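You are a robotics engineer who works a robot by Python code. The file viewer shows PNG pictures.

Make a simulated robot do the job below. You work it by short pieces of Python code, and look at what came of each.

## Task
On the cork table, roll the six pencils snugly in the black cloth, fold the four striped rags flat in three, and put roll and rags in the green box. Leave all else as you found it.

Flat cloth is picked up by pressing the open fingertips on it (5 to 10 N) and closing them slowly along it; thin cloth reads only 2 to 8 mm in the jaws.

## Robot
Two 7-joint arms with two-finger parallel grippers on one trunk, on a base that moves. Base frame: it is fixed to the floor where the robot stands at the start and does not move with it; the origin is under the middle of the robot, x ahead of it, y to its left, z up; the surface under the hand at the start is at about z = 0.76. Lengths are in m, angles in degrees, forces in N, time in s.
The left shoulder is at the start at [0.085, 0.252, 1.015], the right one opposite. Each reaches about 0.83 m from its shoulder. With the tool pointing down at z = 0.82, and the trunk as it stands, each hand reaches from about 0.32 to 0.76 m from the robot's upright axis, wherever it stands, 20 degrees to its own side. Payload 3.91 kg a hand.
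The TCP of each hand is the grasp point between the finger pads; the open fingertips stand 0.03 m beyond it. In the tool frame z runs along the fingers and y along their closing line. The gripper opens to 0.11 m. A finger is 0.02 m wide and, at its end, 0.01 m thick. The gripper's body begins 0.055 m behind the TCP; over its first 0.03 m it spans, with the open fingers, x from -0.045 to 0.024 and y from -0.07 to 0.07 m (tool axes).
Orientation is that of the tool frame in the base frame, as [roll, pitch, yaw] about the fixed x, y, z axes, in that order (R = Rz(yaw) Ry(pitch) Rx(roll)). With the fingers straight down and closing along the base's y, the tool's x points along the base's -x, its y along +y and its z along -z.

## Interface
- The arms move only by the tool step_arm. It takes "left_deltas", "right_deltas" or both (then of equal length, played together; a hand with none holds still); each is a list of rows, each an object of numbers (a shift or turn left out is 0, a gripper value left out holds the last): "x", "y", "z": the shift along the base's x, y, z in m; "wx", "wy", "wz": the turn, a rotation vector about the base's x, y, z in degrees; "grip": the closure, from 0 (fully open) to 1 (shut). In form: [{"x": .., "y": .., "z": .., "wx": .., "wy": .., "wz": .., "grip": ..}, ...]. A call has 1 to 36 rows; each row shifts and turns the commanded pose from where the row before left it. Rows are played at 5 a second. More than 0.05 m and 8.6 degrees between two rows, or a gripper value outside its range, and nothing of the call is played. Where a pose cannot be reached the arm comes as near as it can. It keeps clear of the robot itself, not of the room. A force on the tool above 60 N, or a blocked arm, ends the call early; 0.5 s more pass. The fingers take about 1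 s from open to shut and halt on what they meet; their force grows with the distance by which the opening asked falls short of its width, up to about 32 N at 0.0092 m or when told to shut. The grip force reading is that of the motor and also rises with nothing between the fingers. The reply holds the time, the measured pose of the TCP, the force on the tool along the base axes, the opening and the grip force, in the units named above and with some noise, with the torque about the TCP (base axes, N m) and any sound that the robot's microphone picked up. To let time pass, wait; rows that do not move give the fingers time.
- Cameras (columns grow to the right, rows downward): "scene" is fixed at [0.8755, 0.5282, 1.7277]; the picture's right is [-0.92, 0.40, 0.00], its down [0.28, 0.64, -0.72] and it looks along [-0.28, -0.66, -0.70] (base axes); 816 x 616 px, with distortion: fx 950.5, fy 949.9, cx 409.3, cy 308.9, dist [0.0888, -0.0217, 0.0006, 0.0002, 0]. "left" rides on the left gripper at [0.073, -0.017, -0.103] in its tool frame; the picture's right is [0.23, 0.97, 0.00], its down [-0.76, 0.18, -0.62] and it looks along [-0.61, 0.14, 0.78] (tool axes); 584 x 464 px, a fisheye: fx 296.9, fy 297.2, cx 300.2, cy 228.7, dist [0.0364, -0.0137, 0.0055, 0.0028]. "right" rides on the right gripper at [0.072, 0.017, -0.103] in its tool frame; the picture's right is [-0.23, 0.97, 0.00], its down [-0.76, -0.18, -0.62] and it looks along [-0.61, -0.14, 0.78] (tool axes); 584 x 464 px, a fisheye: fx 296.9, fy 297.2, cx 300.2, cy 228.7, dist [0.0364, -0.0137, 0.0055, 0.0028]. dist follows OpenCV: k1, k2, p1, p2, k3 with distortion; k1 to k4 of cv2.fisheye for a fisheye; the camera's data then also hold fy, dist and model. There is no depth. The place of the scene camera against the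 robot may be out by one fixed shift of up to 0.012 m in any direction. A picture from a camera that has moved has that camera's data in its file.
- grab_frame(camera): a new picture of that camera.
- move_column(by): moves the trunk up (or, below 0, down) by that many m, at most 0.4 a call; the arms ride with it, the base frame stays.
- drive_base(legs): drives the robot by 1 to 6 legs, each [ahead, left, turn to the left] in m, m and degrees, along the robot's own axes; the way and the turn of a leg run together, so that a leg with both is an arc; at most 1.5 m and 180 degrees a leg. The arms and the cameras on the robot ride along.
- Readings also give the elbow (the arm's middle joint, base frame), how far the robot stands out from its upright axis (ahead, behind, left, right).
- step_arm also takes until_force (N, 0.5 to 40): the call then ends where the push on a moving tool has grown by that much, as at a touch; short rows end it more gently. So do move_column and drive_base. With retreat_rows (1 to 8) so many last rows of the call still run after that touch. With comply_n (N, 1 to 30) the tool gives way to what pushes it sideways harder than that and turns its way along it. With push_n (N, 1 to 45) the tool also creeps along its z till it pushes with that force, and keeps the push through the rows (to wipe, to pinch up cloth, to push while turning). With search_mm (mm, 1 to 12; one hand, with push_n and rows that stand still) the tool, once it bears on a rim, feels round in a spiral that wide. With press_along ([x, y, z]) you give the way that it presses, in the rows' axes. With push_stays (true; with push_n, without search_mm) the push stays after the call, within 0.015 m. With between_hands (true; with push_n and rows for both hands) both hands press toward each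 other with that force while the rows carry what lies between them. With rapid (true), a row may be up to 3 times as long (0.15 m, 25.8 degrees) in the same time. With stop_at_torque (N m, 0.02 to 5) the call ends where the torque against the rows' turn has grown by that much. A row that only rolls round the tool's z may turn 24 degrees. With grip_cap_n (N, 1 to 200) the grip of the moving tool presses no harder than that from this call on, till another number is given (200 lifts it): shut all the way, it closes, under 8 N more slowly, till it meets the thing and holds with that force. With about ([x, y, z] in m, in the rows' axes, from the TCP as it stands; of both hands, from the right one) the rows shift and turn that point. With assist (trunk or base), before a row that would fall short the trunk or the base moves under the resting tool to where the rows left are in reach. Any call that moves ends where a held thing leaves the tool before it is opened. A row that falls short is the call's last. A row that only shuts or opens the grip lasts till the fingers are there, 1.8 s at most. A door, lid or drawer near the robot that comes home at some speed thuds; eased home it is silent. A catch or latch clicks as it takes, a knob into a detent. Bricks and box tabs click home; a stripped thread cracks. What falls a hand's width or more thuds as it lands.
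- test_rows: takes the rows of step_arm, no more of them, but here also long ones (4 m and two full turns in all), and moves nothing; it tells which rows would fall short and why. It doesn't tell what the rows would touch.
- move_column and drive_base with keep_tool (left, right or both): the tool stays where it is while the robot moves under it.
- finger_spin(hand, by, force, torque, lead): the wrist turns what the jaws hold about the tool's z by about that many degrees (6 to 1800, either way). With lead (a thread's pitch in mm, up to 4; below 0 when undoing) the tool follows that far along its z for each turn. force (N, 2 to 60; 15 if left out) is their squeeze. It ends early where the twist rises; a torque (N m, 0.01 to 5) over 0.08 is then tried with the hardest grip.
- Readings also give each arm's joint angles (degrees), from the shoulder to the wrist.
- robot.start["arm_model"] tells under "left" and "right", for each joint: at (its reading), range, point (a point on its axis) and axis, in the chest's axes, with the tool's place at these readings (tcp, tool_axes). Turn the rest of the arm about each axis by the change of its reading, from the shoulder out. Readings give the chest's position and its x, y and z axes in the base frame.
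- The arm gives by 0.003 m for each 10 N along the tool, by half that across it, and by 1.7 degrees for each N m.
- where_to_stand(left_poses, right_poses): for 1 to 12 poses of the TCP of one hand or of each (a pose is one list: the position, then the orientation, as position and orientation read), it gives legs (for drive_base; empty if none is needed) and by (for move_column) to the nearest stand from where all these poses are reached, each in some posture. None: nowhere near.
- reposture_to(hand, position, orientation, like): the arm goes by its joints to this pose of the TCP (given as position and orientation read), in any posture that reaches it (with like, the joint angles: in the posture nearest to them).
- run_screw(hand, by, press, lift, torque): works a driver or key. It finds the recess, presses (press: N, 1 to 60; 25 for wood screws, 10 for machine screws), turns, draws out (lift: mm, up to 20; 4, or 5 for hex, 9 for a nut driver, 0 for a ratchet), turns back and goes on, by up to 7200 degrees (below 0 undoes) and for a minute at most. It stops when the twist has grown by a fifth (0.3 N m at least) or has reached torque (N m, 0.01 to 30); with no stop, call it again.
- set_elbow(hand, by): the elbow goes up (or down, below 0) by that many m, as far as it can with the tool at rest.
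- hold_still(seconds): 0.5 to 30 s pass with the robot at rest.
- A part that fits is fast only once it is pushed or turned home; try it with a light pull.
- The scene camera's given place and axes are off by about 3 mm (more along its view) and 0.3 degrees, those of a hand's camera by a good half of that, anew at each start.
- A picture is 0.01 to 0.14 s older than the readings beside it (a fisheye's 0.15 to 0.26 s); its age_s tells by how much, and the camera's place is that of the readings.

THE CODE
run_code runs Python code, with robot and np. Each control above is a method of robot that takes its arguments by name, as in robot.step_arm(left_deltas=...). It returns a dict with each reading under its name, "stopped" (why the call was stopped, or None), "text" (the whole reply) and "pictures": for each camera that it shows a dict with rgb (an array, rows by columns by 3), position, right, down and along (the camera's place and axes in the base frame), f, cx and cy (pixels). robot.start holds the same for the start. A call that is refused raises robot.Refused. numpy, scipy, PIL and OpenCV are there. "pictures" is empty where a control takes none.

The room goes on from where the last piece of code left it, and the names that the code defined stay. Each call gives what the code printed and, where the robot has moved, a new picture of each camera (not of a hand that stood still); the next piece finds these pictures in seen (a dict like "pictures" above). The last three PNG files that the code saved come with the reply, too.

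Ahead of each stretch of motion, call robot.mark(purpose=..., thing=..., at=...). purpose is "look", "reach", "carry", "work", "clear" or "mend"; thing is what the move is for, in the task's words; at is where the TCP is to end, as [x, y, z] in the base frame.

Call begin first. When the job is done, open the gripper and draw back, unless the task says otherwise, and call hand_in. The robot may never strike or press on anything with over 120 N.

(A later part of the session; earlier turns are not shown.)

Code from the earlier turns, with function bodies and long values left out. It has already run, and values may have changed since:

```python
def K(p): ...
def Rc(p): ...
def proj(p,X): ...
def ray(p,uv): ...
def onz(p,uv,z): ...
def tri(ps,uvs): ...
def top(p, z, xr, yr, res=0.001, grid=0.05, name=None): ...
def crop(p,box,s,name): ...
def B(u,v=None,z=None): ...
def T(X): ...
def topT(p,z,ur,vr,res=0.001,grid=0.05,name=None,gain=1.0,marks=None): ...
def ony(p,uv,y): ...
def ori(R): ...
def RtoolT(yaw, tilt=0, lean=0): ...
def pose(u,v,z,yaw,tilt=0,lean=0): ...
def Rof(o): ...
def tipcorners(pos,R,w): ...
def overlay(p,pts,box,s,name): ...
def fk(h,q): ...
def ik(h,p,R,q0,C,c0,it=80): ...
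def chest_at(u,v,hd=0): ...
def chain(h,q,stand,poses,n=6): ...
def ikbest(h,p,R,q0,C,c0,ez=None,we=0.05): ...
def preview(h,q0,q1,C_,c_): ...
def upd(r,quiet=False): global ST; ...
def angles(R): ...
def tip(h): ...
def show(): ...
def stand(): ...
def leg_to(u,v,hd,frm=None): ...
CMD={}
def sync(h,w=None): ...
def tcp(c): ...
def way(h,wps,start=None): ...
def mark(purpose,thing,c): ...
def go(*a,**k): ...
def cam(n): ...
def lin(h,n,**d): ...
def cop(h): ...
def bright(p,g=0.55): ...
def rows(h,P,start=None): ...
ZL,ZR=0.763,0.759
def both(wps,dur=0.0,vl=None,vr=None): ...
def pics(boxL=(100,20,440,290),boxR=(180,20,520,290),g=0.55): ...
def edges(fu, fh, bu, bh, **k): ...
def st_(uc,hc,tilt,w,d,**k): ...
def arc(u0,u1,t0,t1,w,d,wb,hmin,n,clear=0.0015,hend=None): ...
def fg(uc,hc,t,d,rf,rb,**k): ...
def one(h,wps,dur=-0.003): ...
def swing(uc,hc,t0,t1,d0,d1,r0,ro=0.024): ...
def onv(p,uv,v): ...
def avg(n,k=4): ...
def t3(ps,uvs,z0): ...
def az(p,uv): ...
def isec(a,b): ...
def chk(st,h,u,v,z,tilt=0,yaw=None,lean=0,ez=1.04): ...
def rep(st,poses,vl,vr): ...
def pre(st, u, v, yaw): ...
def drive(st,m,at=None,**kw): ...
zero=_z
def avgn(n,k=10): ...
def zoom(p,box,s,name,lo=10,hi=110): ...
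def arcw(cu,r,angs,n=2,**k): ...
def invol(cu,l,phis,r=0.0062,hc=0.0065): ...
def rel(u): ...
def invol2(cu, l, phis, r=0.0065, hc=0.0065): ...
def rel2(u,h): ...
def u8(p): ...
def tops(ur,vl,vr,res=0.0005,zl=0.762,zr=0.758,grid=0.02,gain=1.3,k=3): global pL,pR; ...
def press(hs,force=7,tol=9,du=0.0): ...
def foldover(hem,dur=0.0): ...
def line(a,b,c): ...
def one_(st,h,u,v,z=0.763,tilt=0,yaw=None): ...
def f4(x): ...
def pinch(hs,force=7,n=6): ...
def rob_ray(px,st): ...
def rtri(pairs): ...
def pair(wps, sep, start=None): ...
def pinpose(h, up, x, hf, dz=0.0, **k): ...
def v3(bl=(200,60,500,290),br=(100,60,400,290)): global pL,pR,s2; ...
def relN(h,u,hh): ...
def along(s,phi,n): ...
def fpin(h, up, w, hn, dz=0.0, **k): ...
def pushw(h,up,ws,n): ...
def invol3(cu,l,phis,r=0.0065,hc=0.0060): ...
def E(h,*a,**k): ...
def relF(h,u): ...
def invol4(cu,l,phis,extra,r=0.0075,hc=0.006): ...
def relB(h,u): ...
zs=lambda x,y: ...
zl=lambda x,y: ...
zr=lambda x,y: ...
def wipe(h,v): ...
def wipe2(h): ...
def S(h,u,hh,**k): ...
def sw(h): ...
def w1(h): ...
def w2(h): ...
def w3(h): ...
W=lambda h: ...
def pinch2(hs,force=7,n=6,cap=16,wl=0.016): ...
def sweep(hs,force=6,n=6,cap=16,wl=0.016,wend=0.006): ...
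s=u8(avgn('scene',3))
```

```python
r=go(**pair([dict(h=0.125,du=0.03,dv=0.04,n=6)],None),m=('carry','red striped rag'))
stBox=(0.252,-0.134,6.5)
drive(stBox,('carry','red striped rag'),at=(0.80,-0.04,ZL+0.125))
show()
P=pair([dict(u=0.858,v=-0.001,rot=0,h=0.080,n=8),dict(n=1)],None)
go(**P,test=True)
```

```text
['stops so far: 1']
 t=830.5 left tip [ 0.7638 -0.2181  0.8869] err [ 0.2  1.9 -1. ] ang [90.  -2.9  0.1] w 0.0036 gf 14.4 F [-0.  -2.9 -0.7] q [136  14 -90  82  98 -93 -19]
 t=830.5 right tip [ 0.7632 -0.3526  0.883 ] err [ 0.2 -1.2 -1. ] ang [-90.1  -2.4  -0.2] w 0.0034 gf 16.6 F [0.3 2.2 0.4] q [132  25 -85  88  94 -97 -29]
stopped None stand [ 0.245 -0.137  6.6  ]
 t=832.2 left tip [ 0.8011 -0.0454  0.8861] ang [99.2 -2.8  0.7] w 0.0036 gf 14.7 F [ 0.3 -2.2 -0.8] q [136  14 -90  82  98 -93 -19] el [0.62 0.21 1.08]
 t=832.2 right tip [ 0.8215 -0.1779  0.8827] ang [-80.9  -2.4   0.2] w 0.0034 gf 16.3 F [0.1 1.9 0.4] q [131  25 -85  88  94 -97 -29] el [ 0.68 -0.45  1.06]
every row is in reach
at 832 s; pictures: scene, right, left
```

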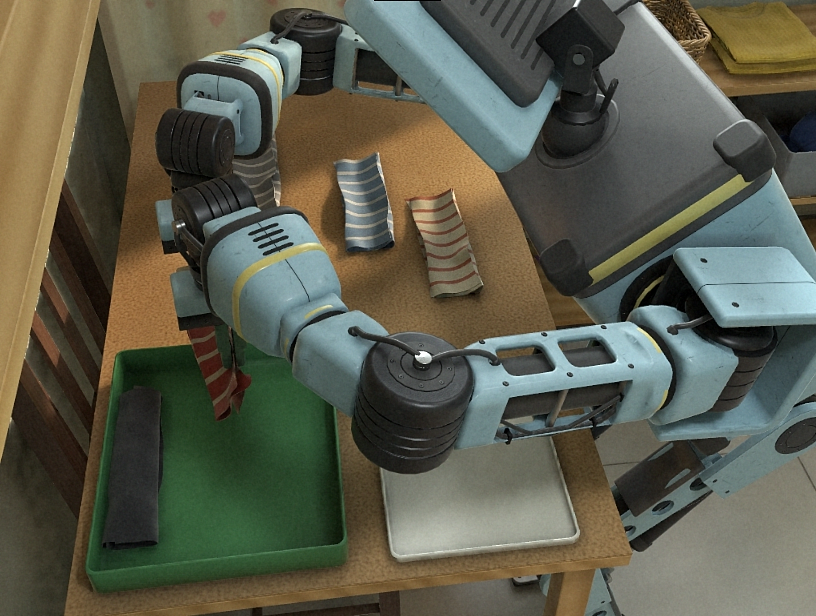

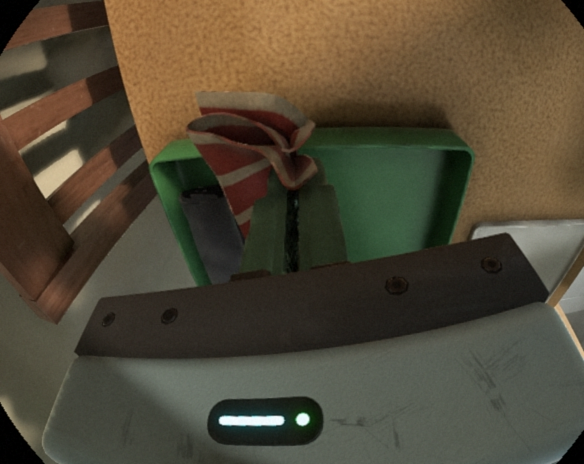

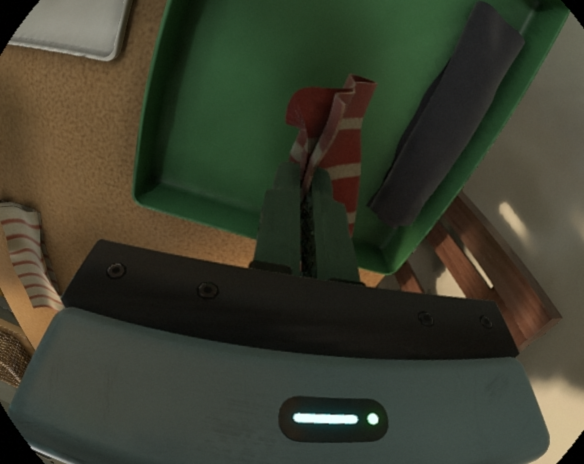

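```python
r=go(**pair([dict(u=0.858,v=-0.001,rot=0,h=0.072,dsep=-0.001,n=8),dict(n=1)],None),m=('carry','red striped rag'))
pics(); s=u8(avgn('scene',3)); zoom(s,(90,380,290,590),5,'s.png',5,170)
```

```text
['stops so far: 1']
 t=834.2 left tip [0.8584 0.0653 0.8353] err [-0.1 -0.2  0.6] ang [90.3 -2.6 -0.2] w 0.0034 gf 14.6 F [-0.2 -1.4 -0.3] q [130  23 -93  73  93 -89 -45]
 t=834.2 right tip [ 0.8577 -0.067   0.8309] err [ 0.2  0.5 -0.4] ang [-89.8  -2.2  -0.2] w 0.0034 gf 16.6 F [-0.1  0.7  0.3] q [128   3 -88  61  89 -92 -26]
at 835 s; pictures: scene, right, left, hands.png, s.png
```

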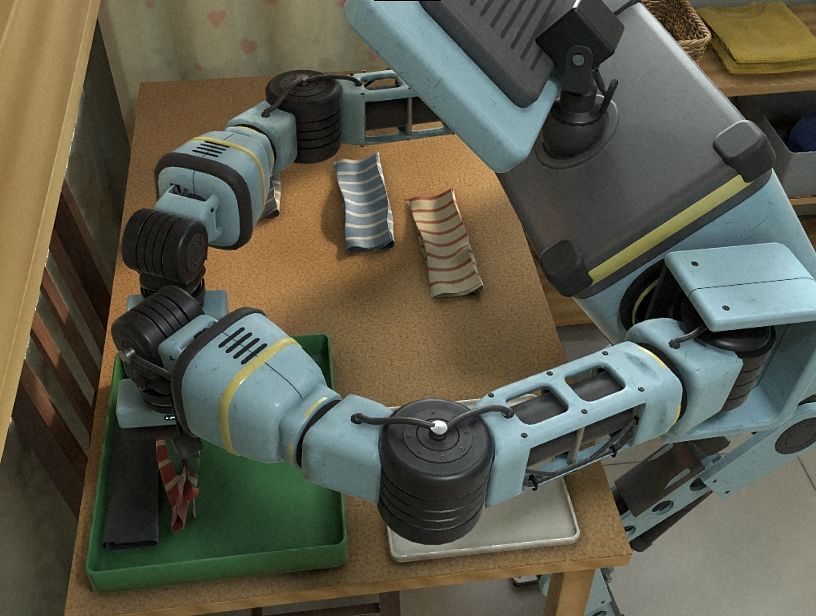

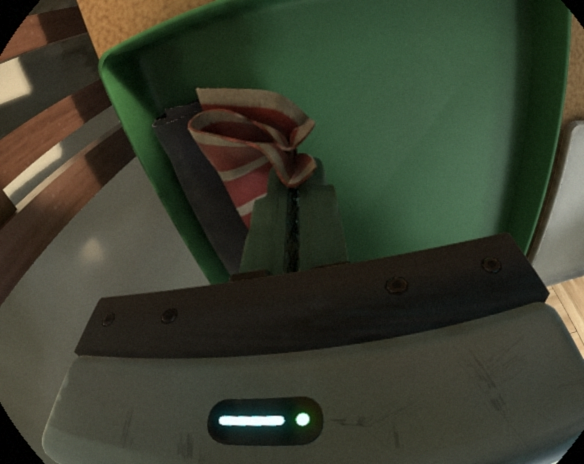

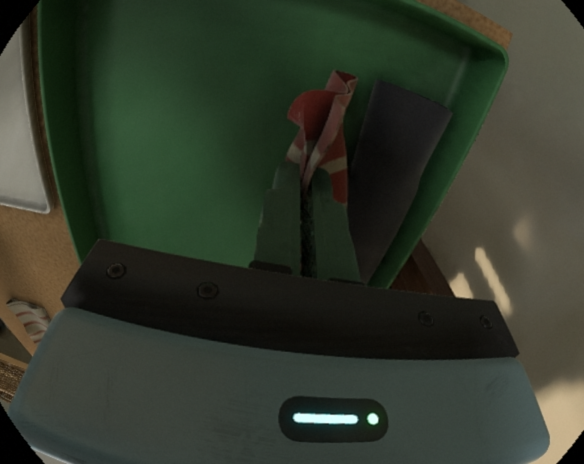

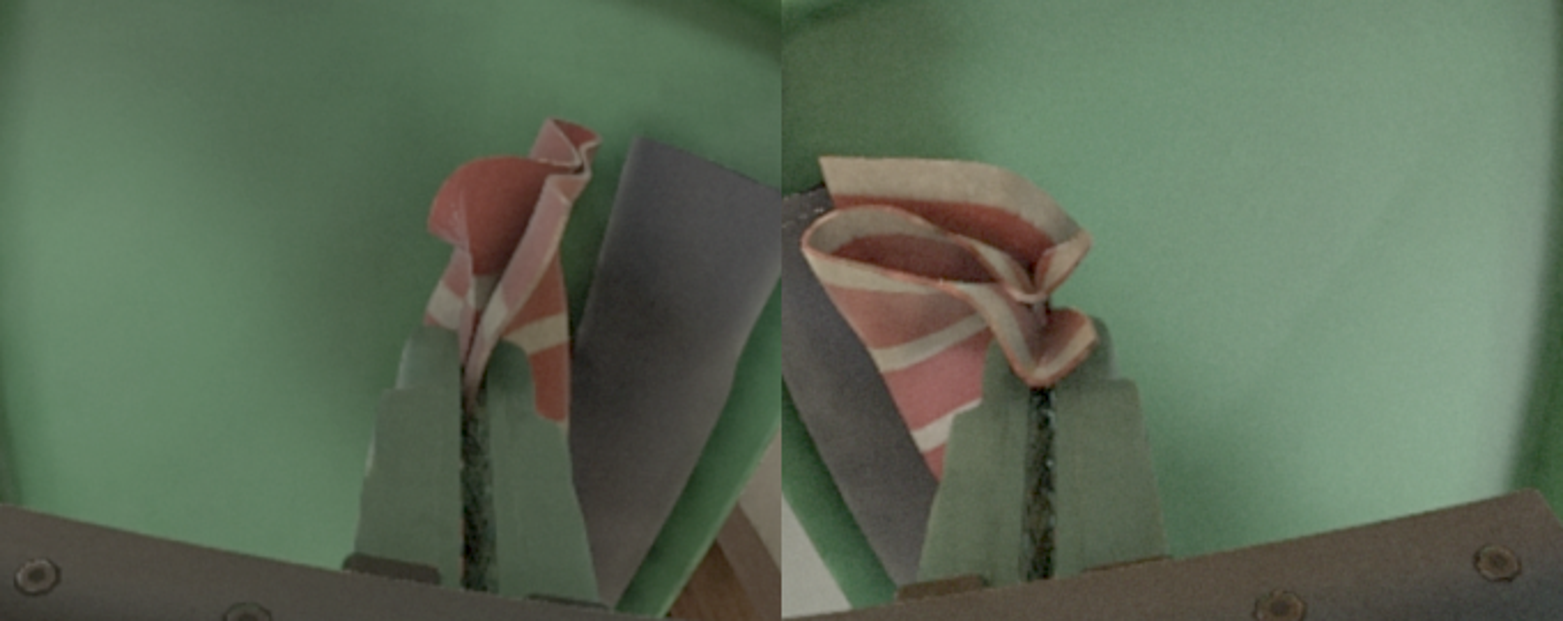

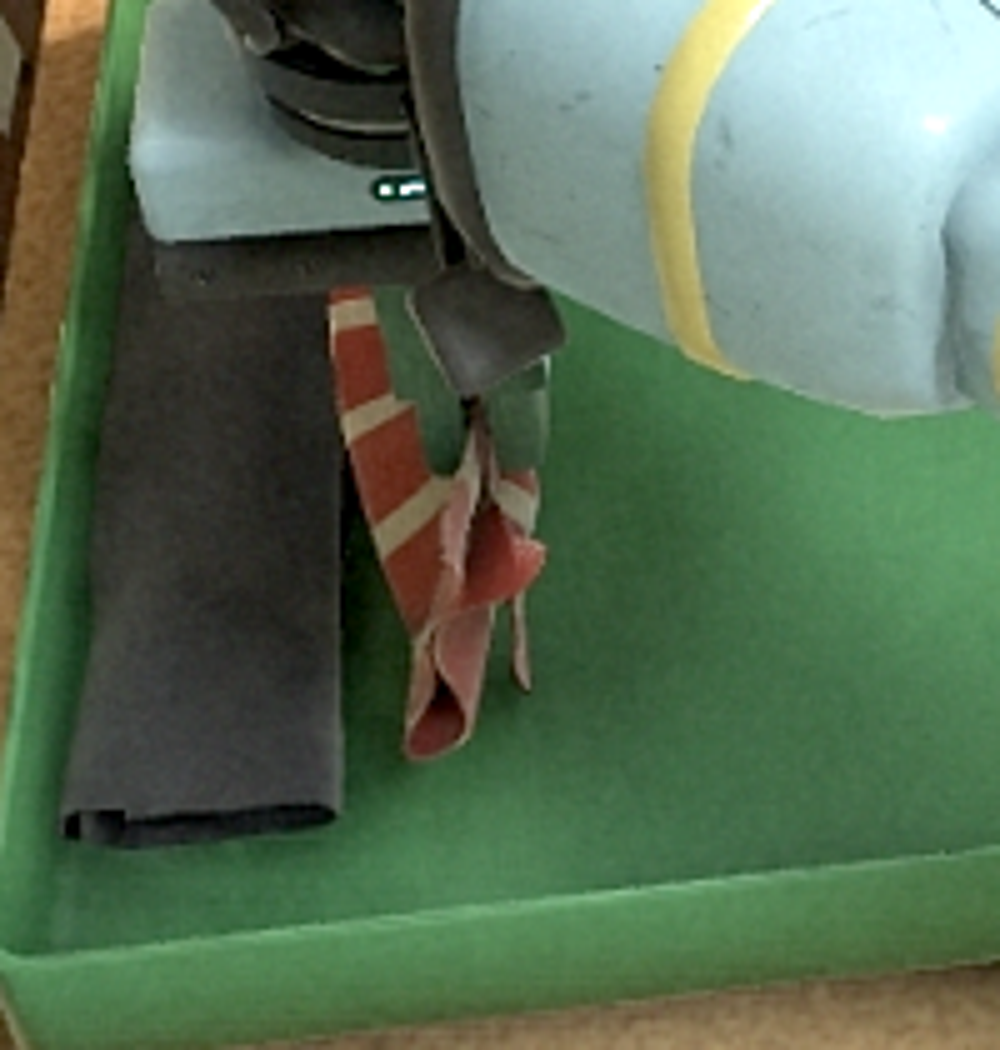

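```python
HB=0.0046
r=go(**pair([dict(u=0.881,h=HB+0.064,n=3),dict(u=0.878,h=HB+0.052,n=2),dict(u=0.864,h=HB+0.040,n=3),dict(u=0.848,h=HB+0.024,n=3),dict(u=0.836,h=HB+0.010,n=3),dict(n=1)],None),m=('carry','red striped rag'))
pics(); s=u8(avgn('scene',3)); zoom(s,(90,380,290,590),5,'s.png',5,170)
```

```text
['stops so far: 1']
 t=837.7 left tip [0.8363 0.0653 0.7777] err [-0.2 -0.3  0.4] ang [89.9 -2.7 -0.2] w 0.0036 gf 14.1 F [-0.3 -1.3 -0.1] q [126  26 -95  81  90 -84 -41]
 t=837.7 right tip [ 0.8353 -0.0668  0.7732] err [-0.2  0.8 -0.7] ang [-90.2  -2.3  -0.1] w 0.0034 gf 16.8 F [0.7 0.6 0.5] q [122   6 -91  69  86 -87 -20]
at 838 s; pictures: scene, right, left, hands.png, s.png
```

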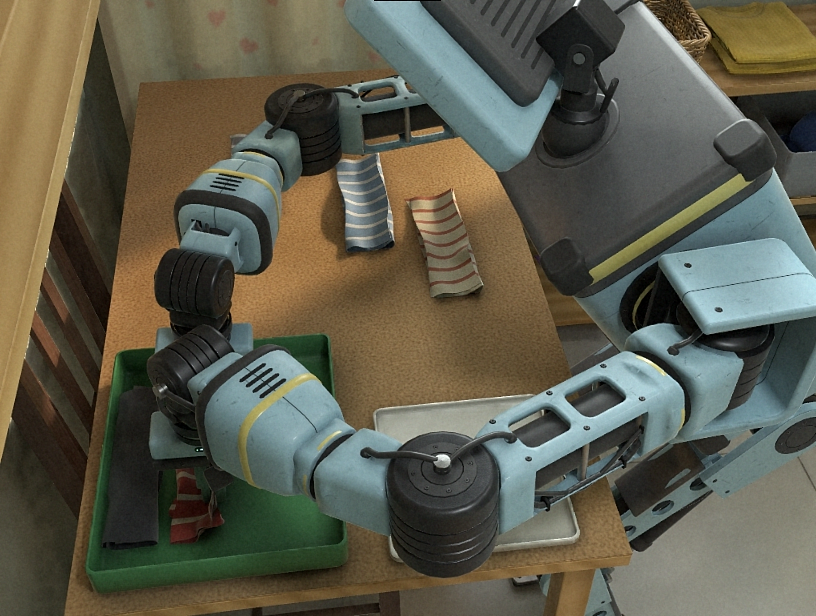

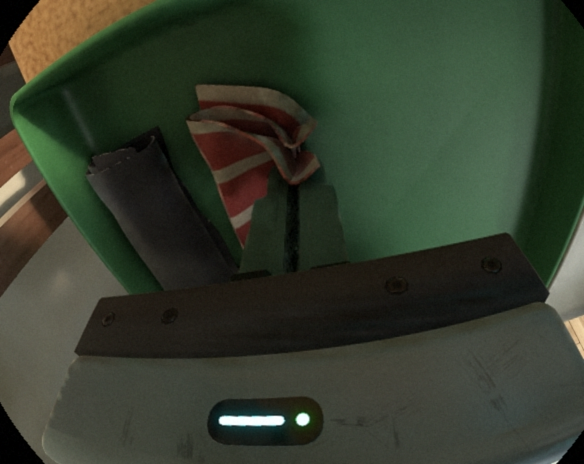

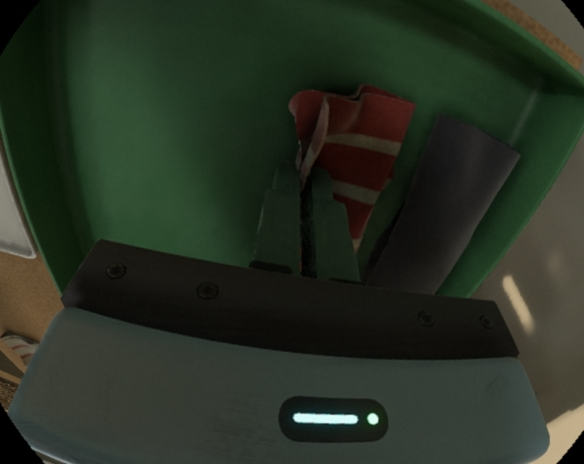

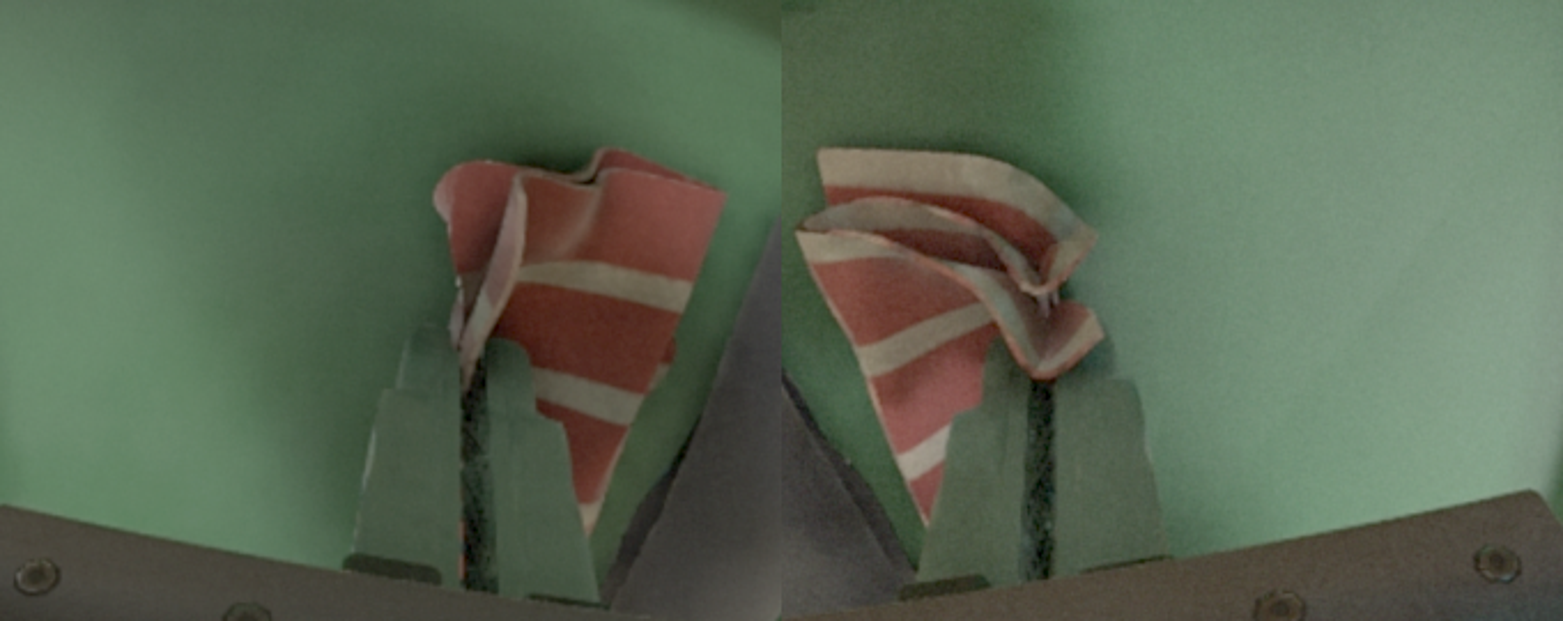

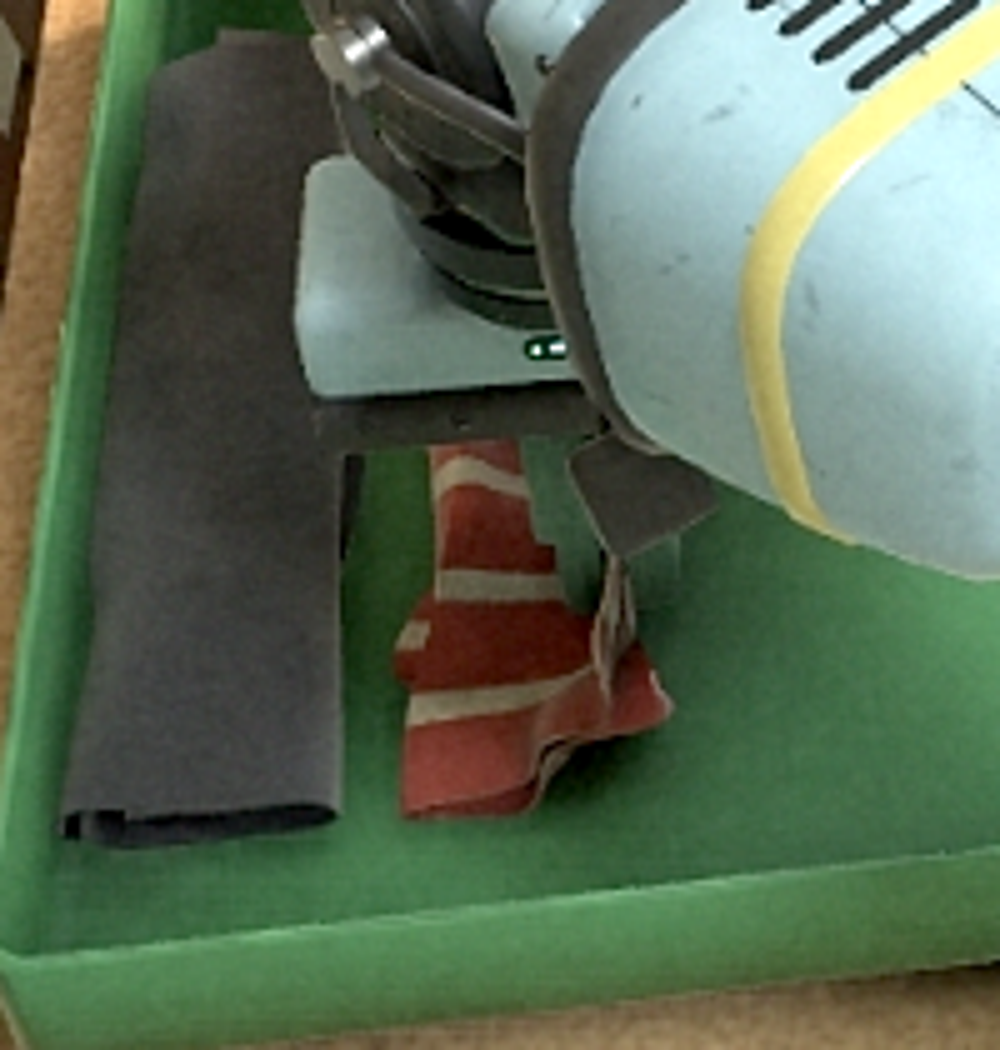

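```python
def unsweep(wmax=0.05,dz=0.0):
    out={}
    for h,K in (('left','L'),('right','R')):
        c=CMD[h].copy(); ws=[0.013,0.022,0.032,0.042,wmax,wmax]
        out[K]=np.array([np.r_[c[0]-(w-0.004)/2,c[1],c[2]+dz*(i+1)/len(ws),c[3:6],w] for i,w in enumerate(ws)])
    return out
r=go(**unsweep(),m=('clear','red striped rag'))
pics(); s=u8(avgn('scene',3)); zoom(s,(90,380,290,590),5,'s.png',5,170)
```

```text
['stops so far: 1']
 t=839.3 left tip [0.8132 0.066  0.7776] err [-0.3  0.5  0.3] ang [90.  -2.8 -0.2] w 0.0499 gf 0.1 F [ 0.1 -1.  -0.3] q [126  29 -95  88  89 -84 -37]
 t=839.3 right tip [ 0.8129 -0.0668  0.7734] err [ 0.4  0.7 -0.5] ang [-90.2  -2.4  -0. ] w 0.0504 gf 0.0 F [0.5 0.4 0.4] q [122   8 -91  75  86 -88 -16]
at 839 s; pictures: scene, right, left, hands.png, s.png
```

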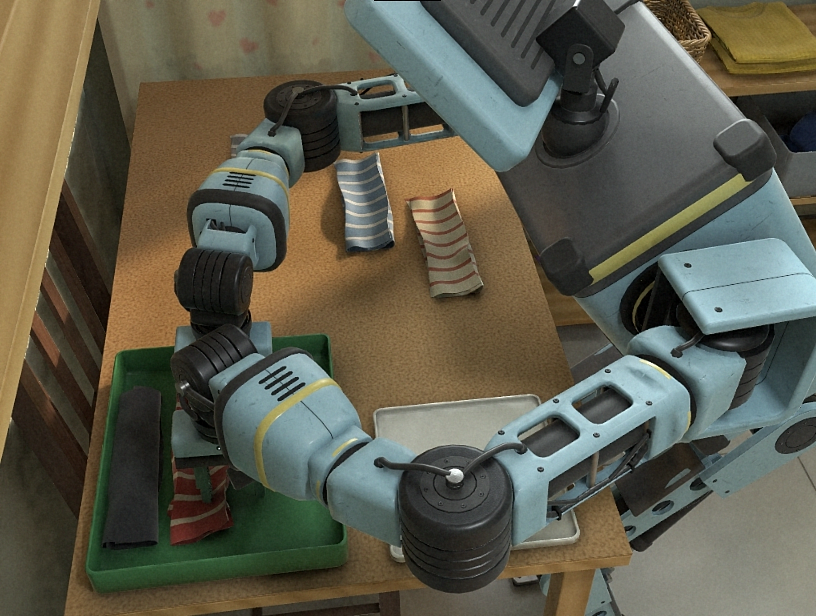

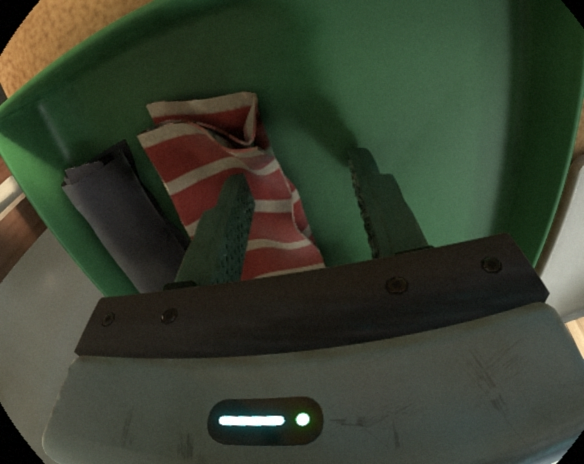

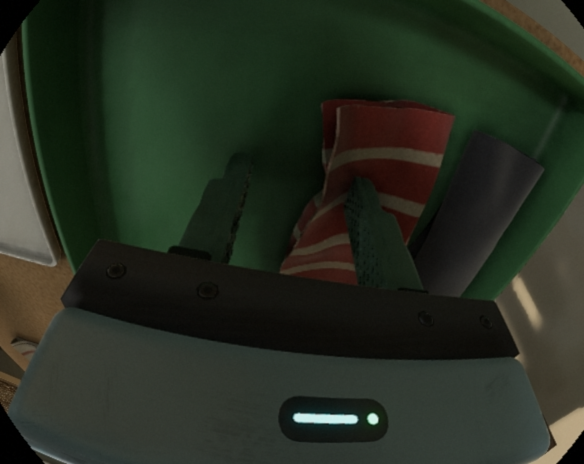

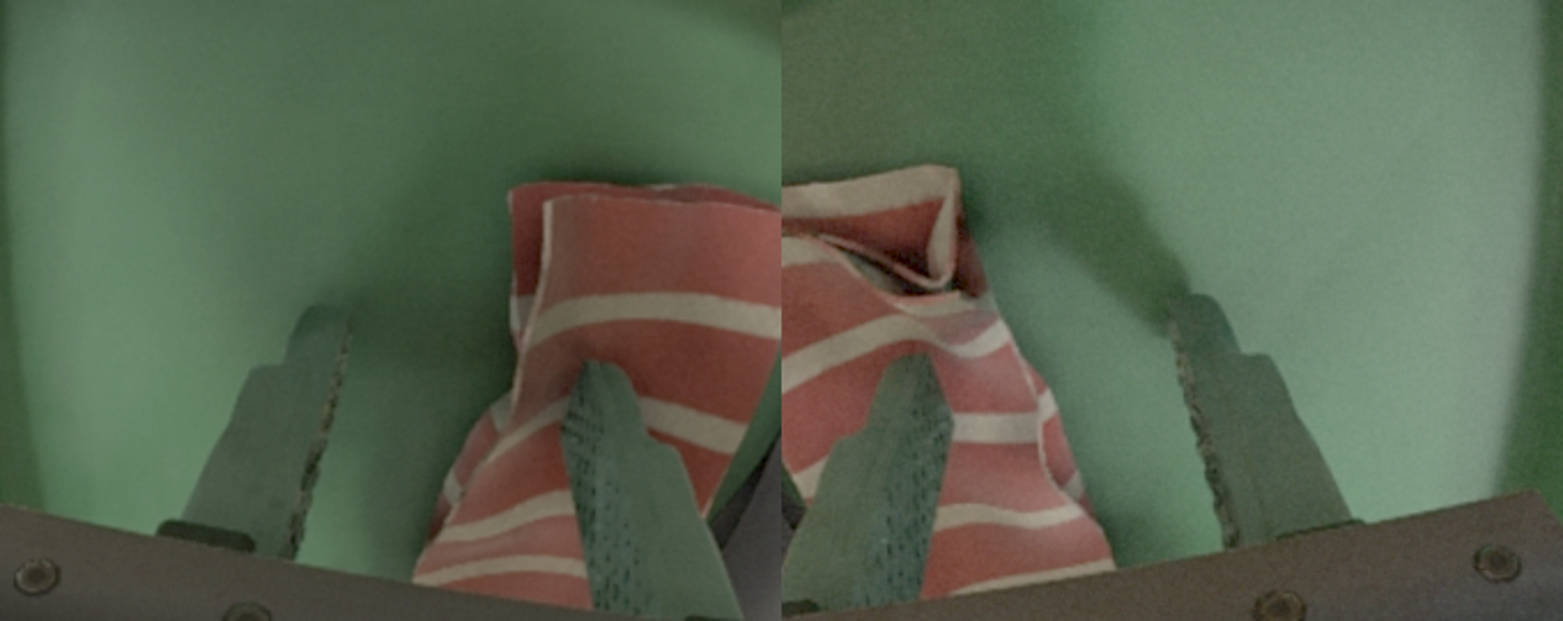

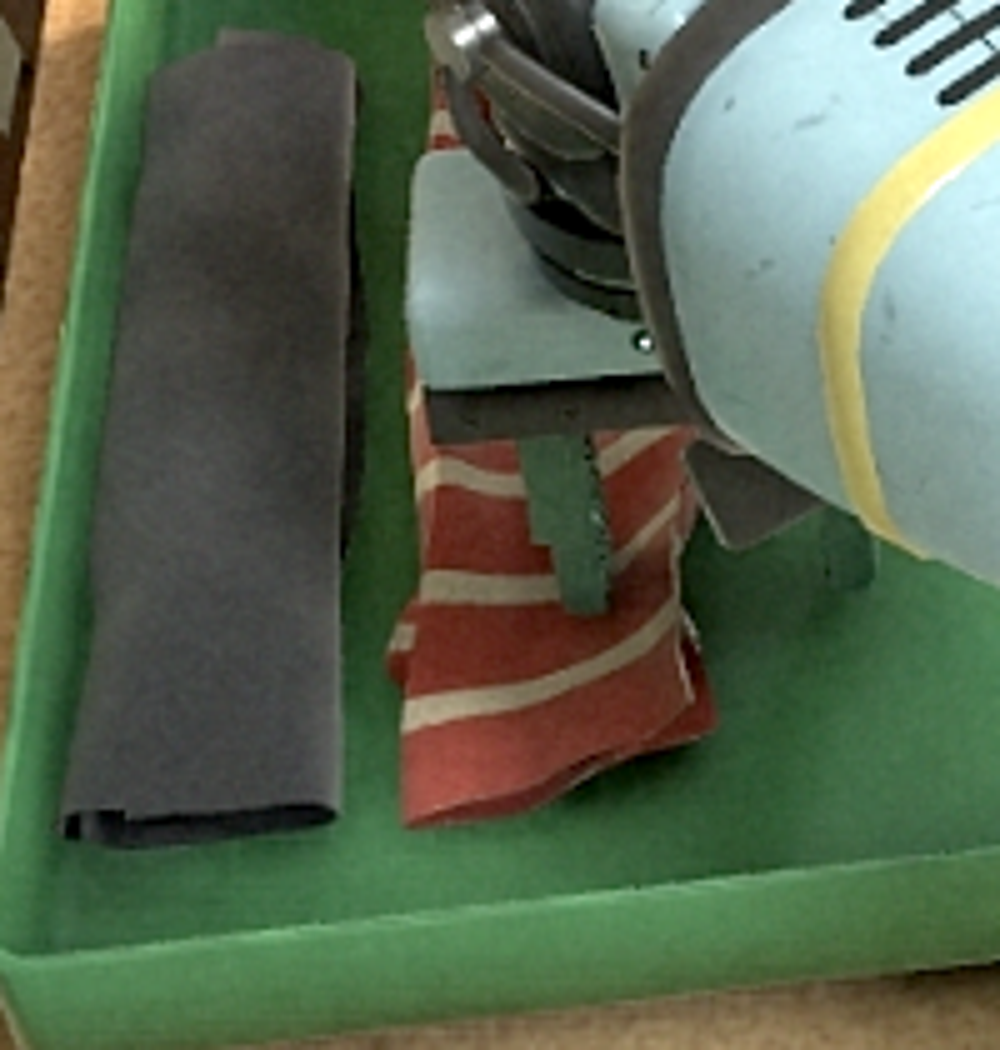

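```python
pL=u8(avgn('left',8)); pR=u8(avgn('right',8))
zoom(pL,(250,80,470,290),5,'l.png',5,120); zoom(pR,(130,75,350,285),5,'r.png',5,140)
tops((0.77,0.91),(-0.02,0.15),(-0.15,0.02),res=0.0003,zl=0.772,zr=0.769,gain=2.2)
```

```text
at 839 s; pictures: l.png, r.png, top.png
```

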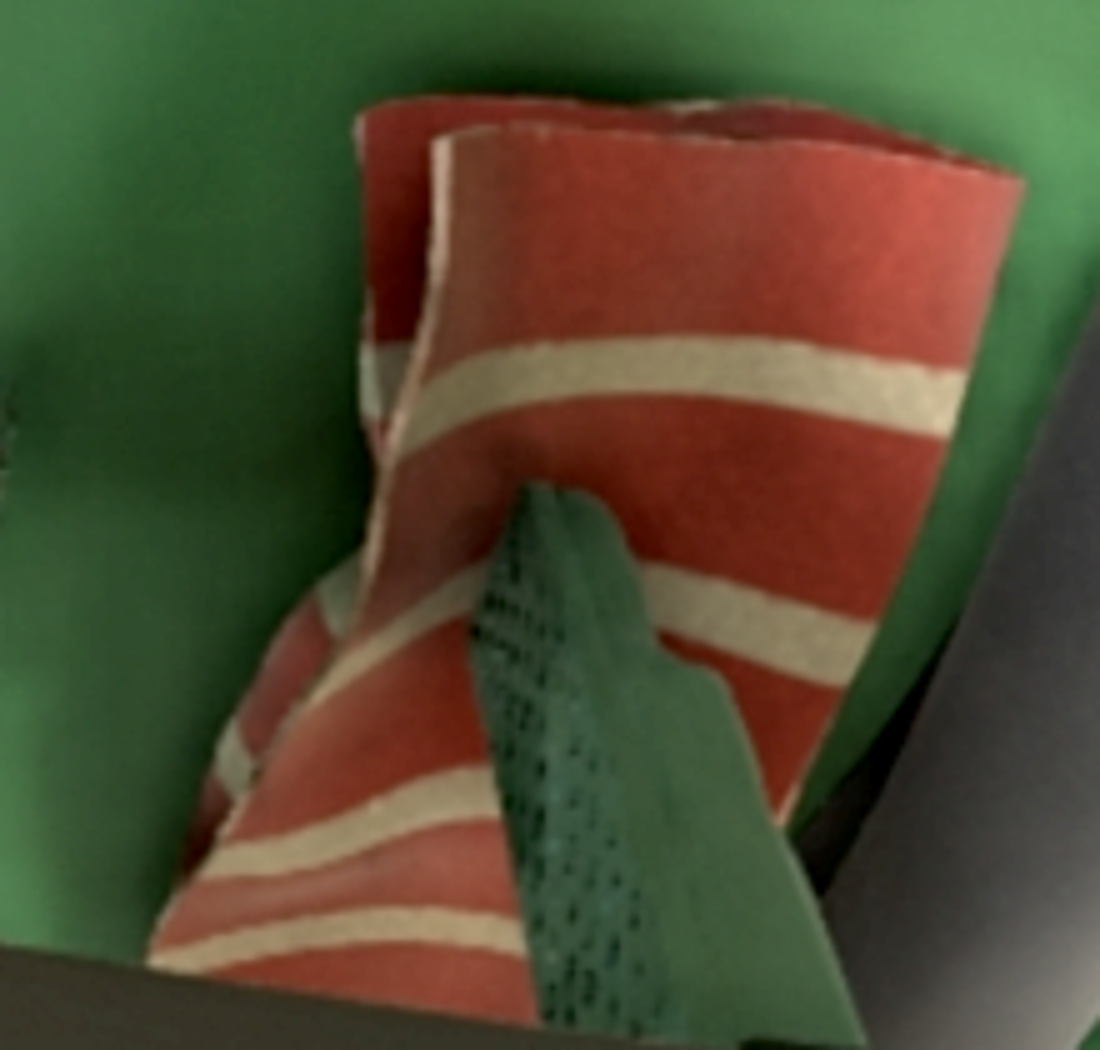

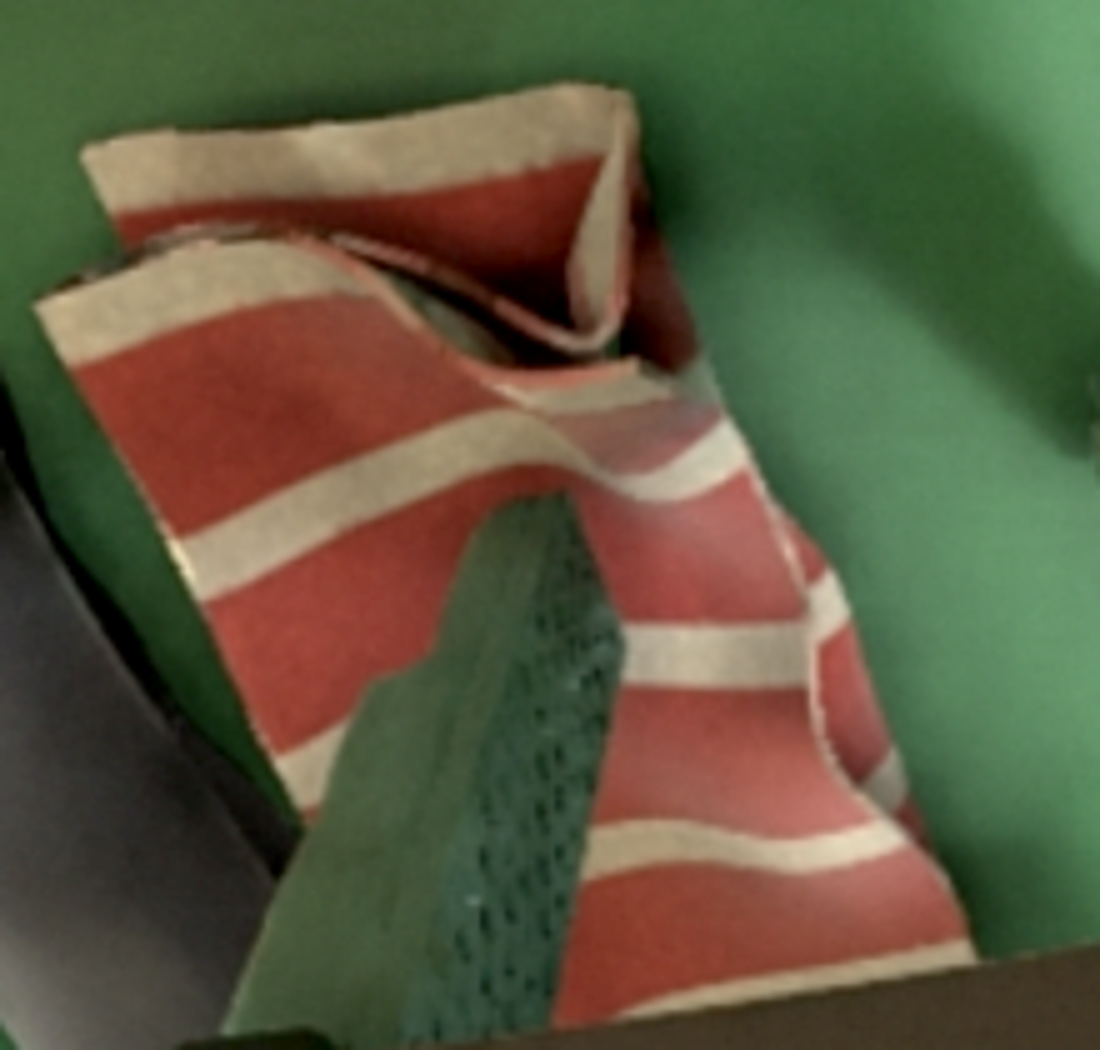

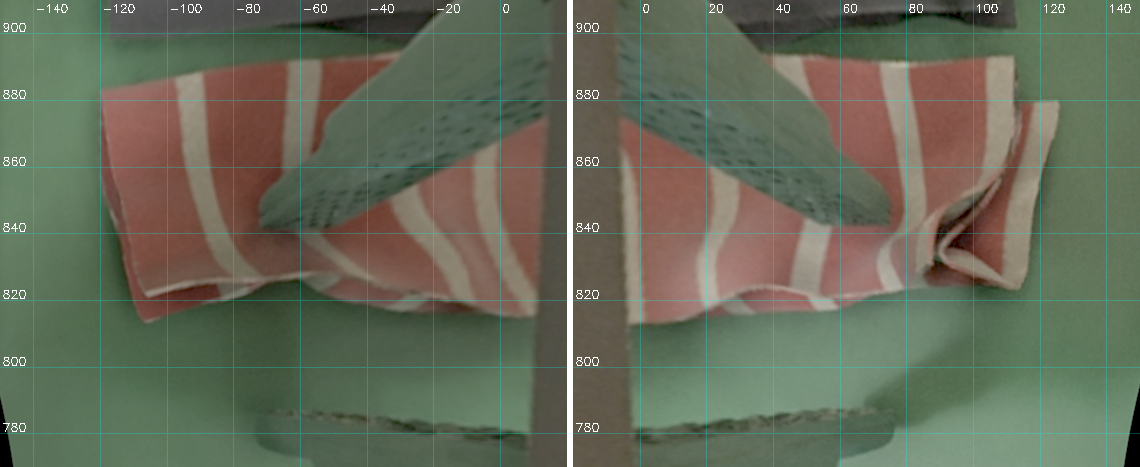

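```python
W=lambda h:[dict(du=-0.014,n=3),dict(du=-0.018,dz=0.002,n=3),dict(du=-0.006,dz=0.02,n=2),dict(du=0.03,dz=0.04,n=3),dict(n=1)]
r=go(L=W('left'),R=W('right'),m=('work','red striped rag'))
tops((0.77,0.91),(-0.02,0.15),(-0.15,0.02),res=0.0003,zl=0.772,zr=0.769,gain=2.2)
s=u8(avgn('scene',3)); zoom(s,(90,380,290,590),5,'s.png',5,170); pics()
```

```text
['stops so far: 1']
 t=841.9 left tip [0.8051 0.066  0.8391] err [-0.4  0.5 -0.2] ang [89.9 -2.7 -0.2] w 0.0499 gf 0.1 F [-0.2 -1.1 -0.5] q [131  30 -92  90  94 -90 -37]
 t=841.9 right tip [ 0.8044 -0.0666  0.8355] err [-0.1  0.9 -0.4] ang [-90.2  -2.3  -0. ] w 0.0504 gf 0.0 F [0.4 0.5 0.2] q [128   8 -87  77  90 -93 -14]
at 842 s; pictures: scene, right, left, top.png, s.png, hands.png
```

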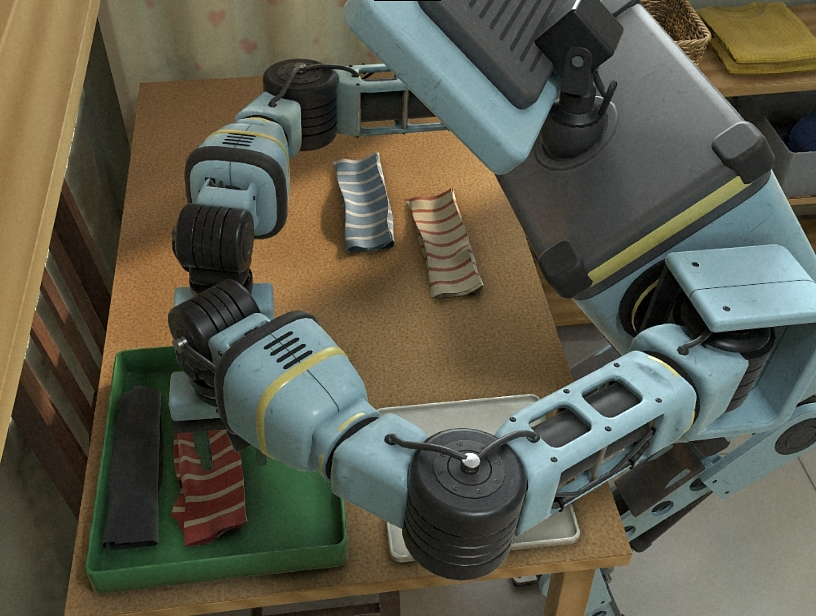

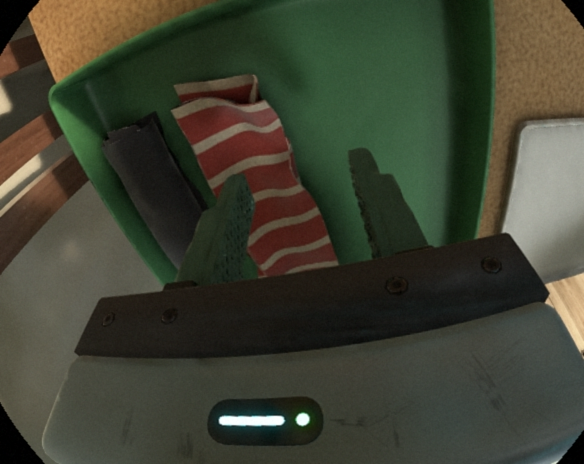

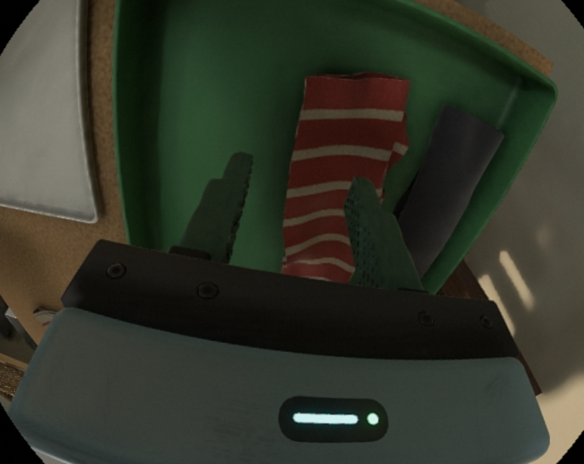

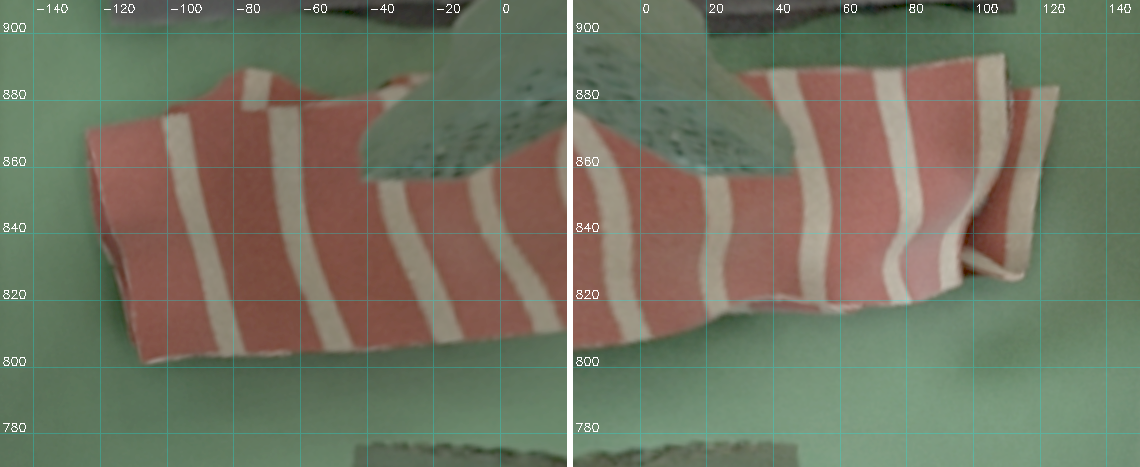

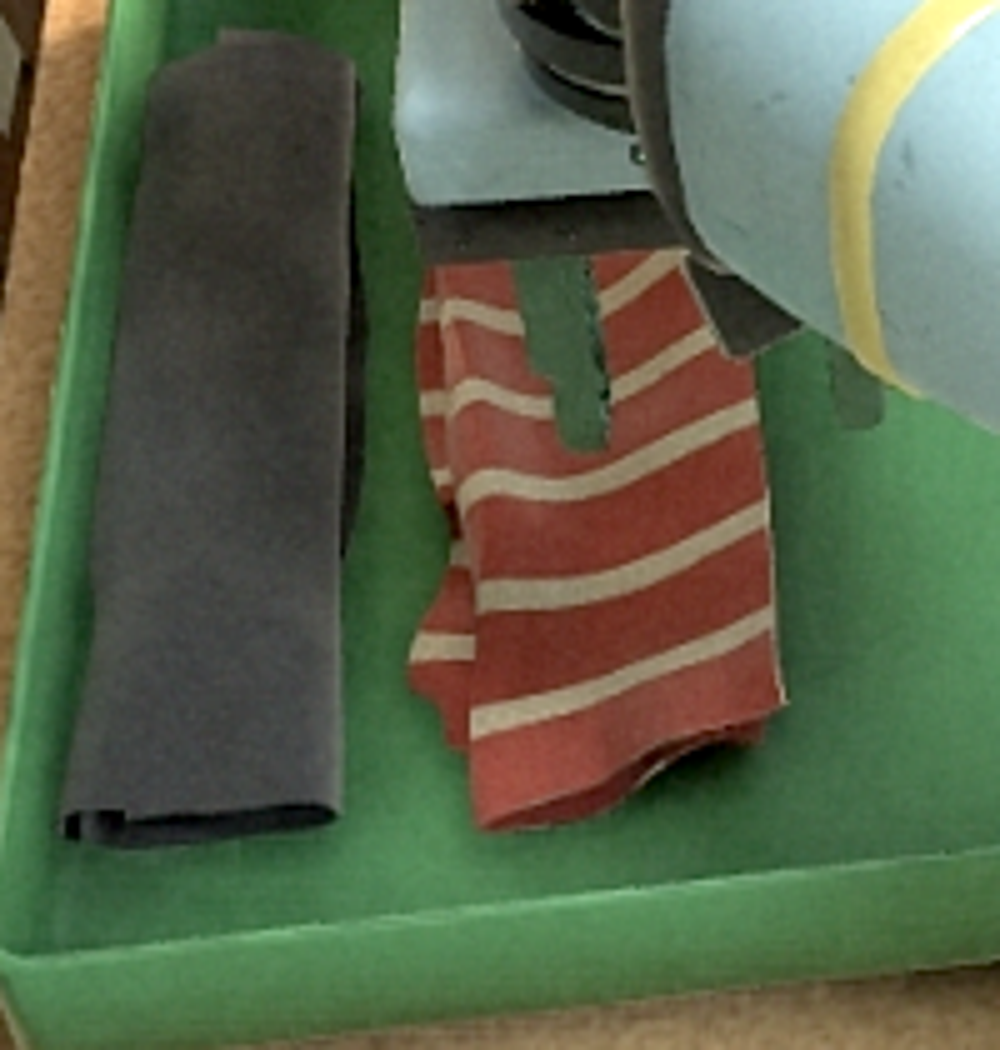

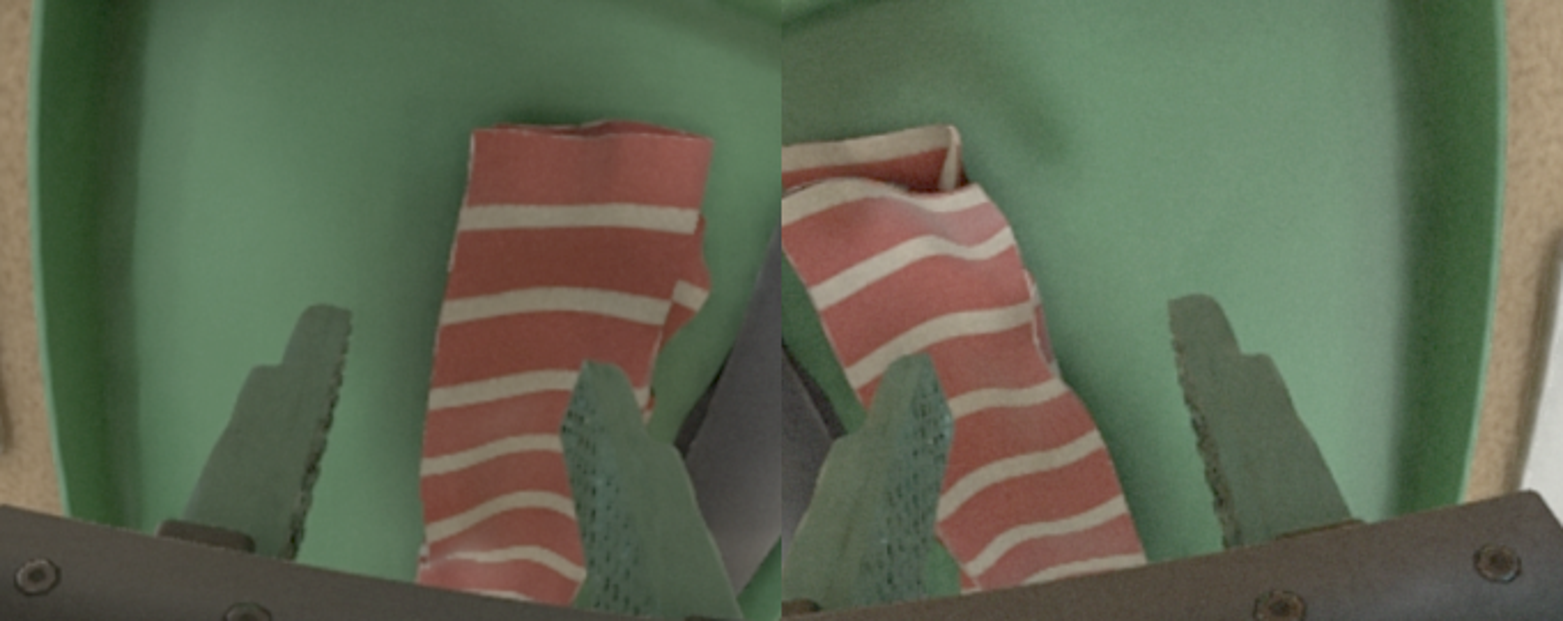

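```python
sS=u8(avgn('scene',10)); pL=u8(avgn('left',8)); pR=u8(avgn('right',8))
zoom(sS,(160,425,260,555),9,'s.png',5,150)
zoom(pL,(270,60,430,285),5,'l.png',5,120); zoom(pR,(160,60,350,285),5,'r.png',5,140)
```

```text
at 842 s; pictures: s.png, l.png, r.png
```

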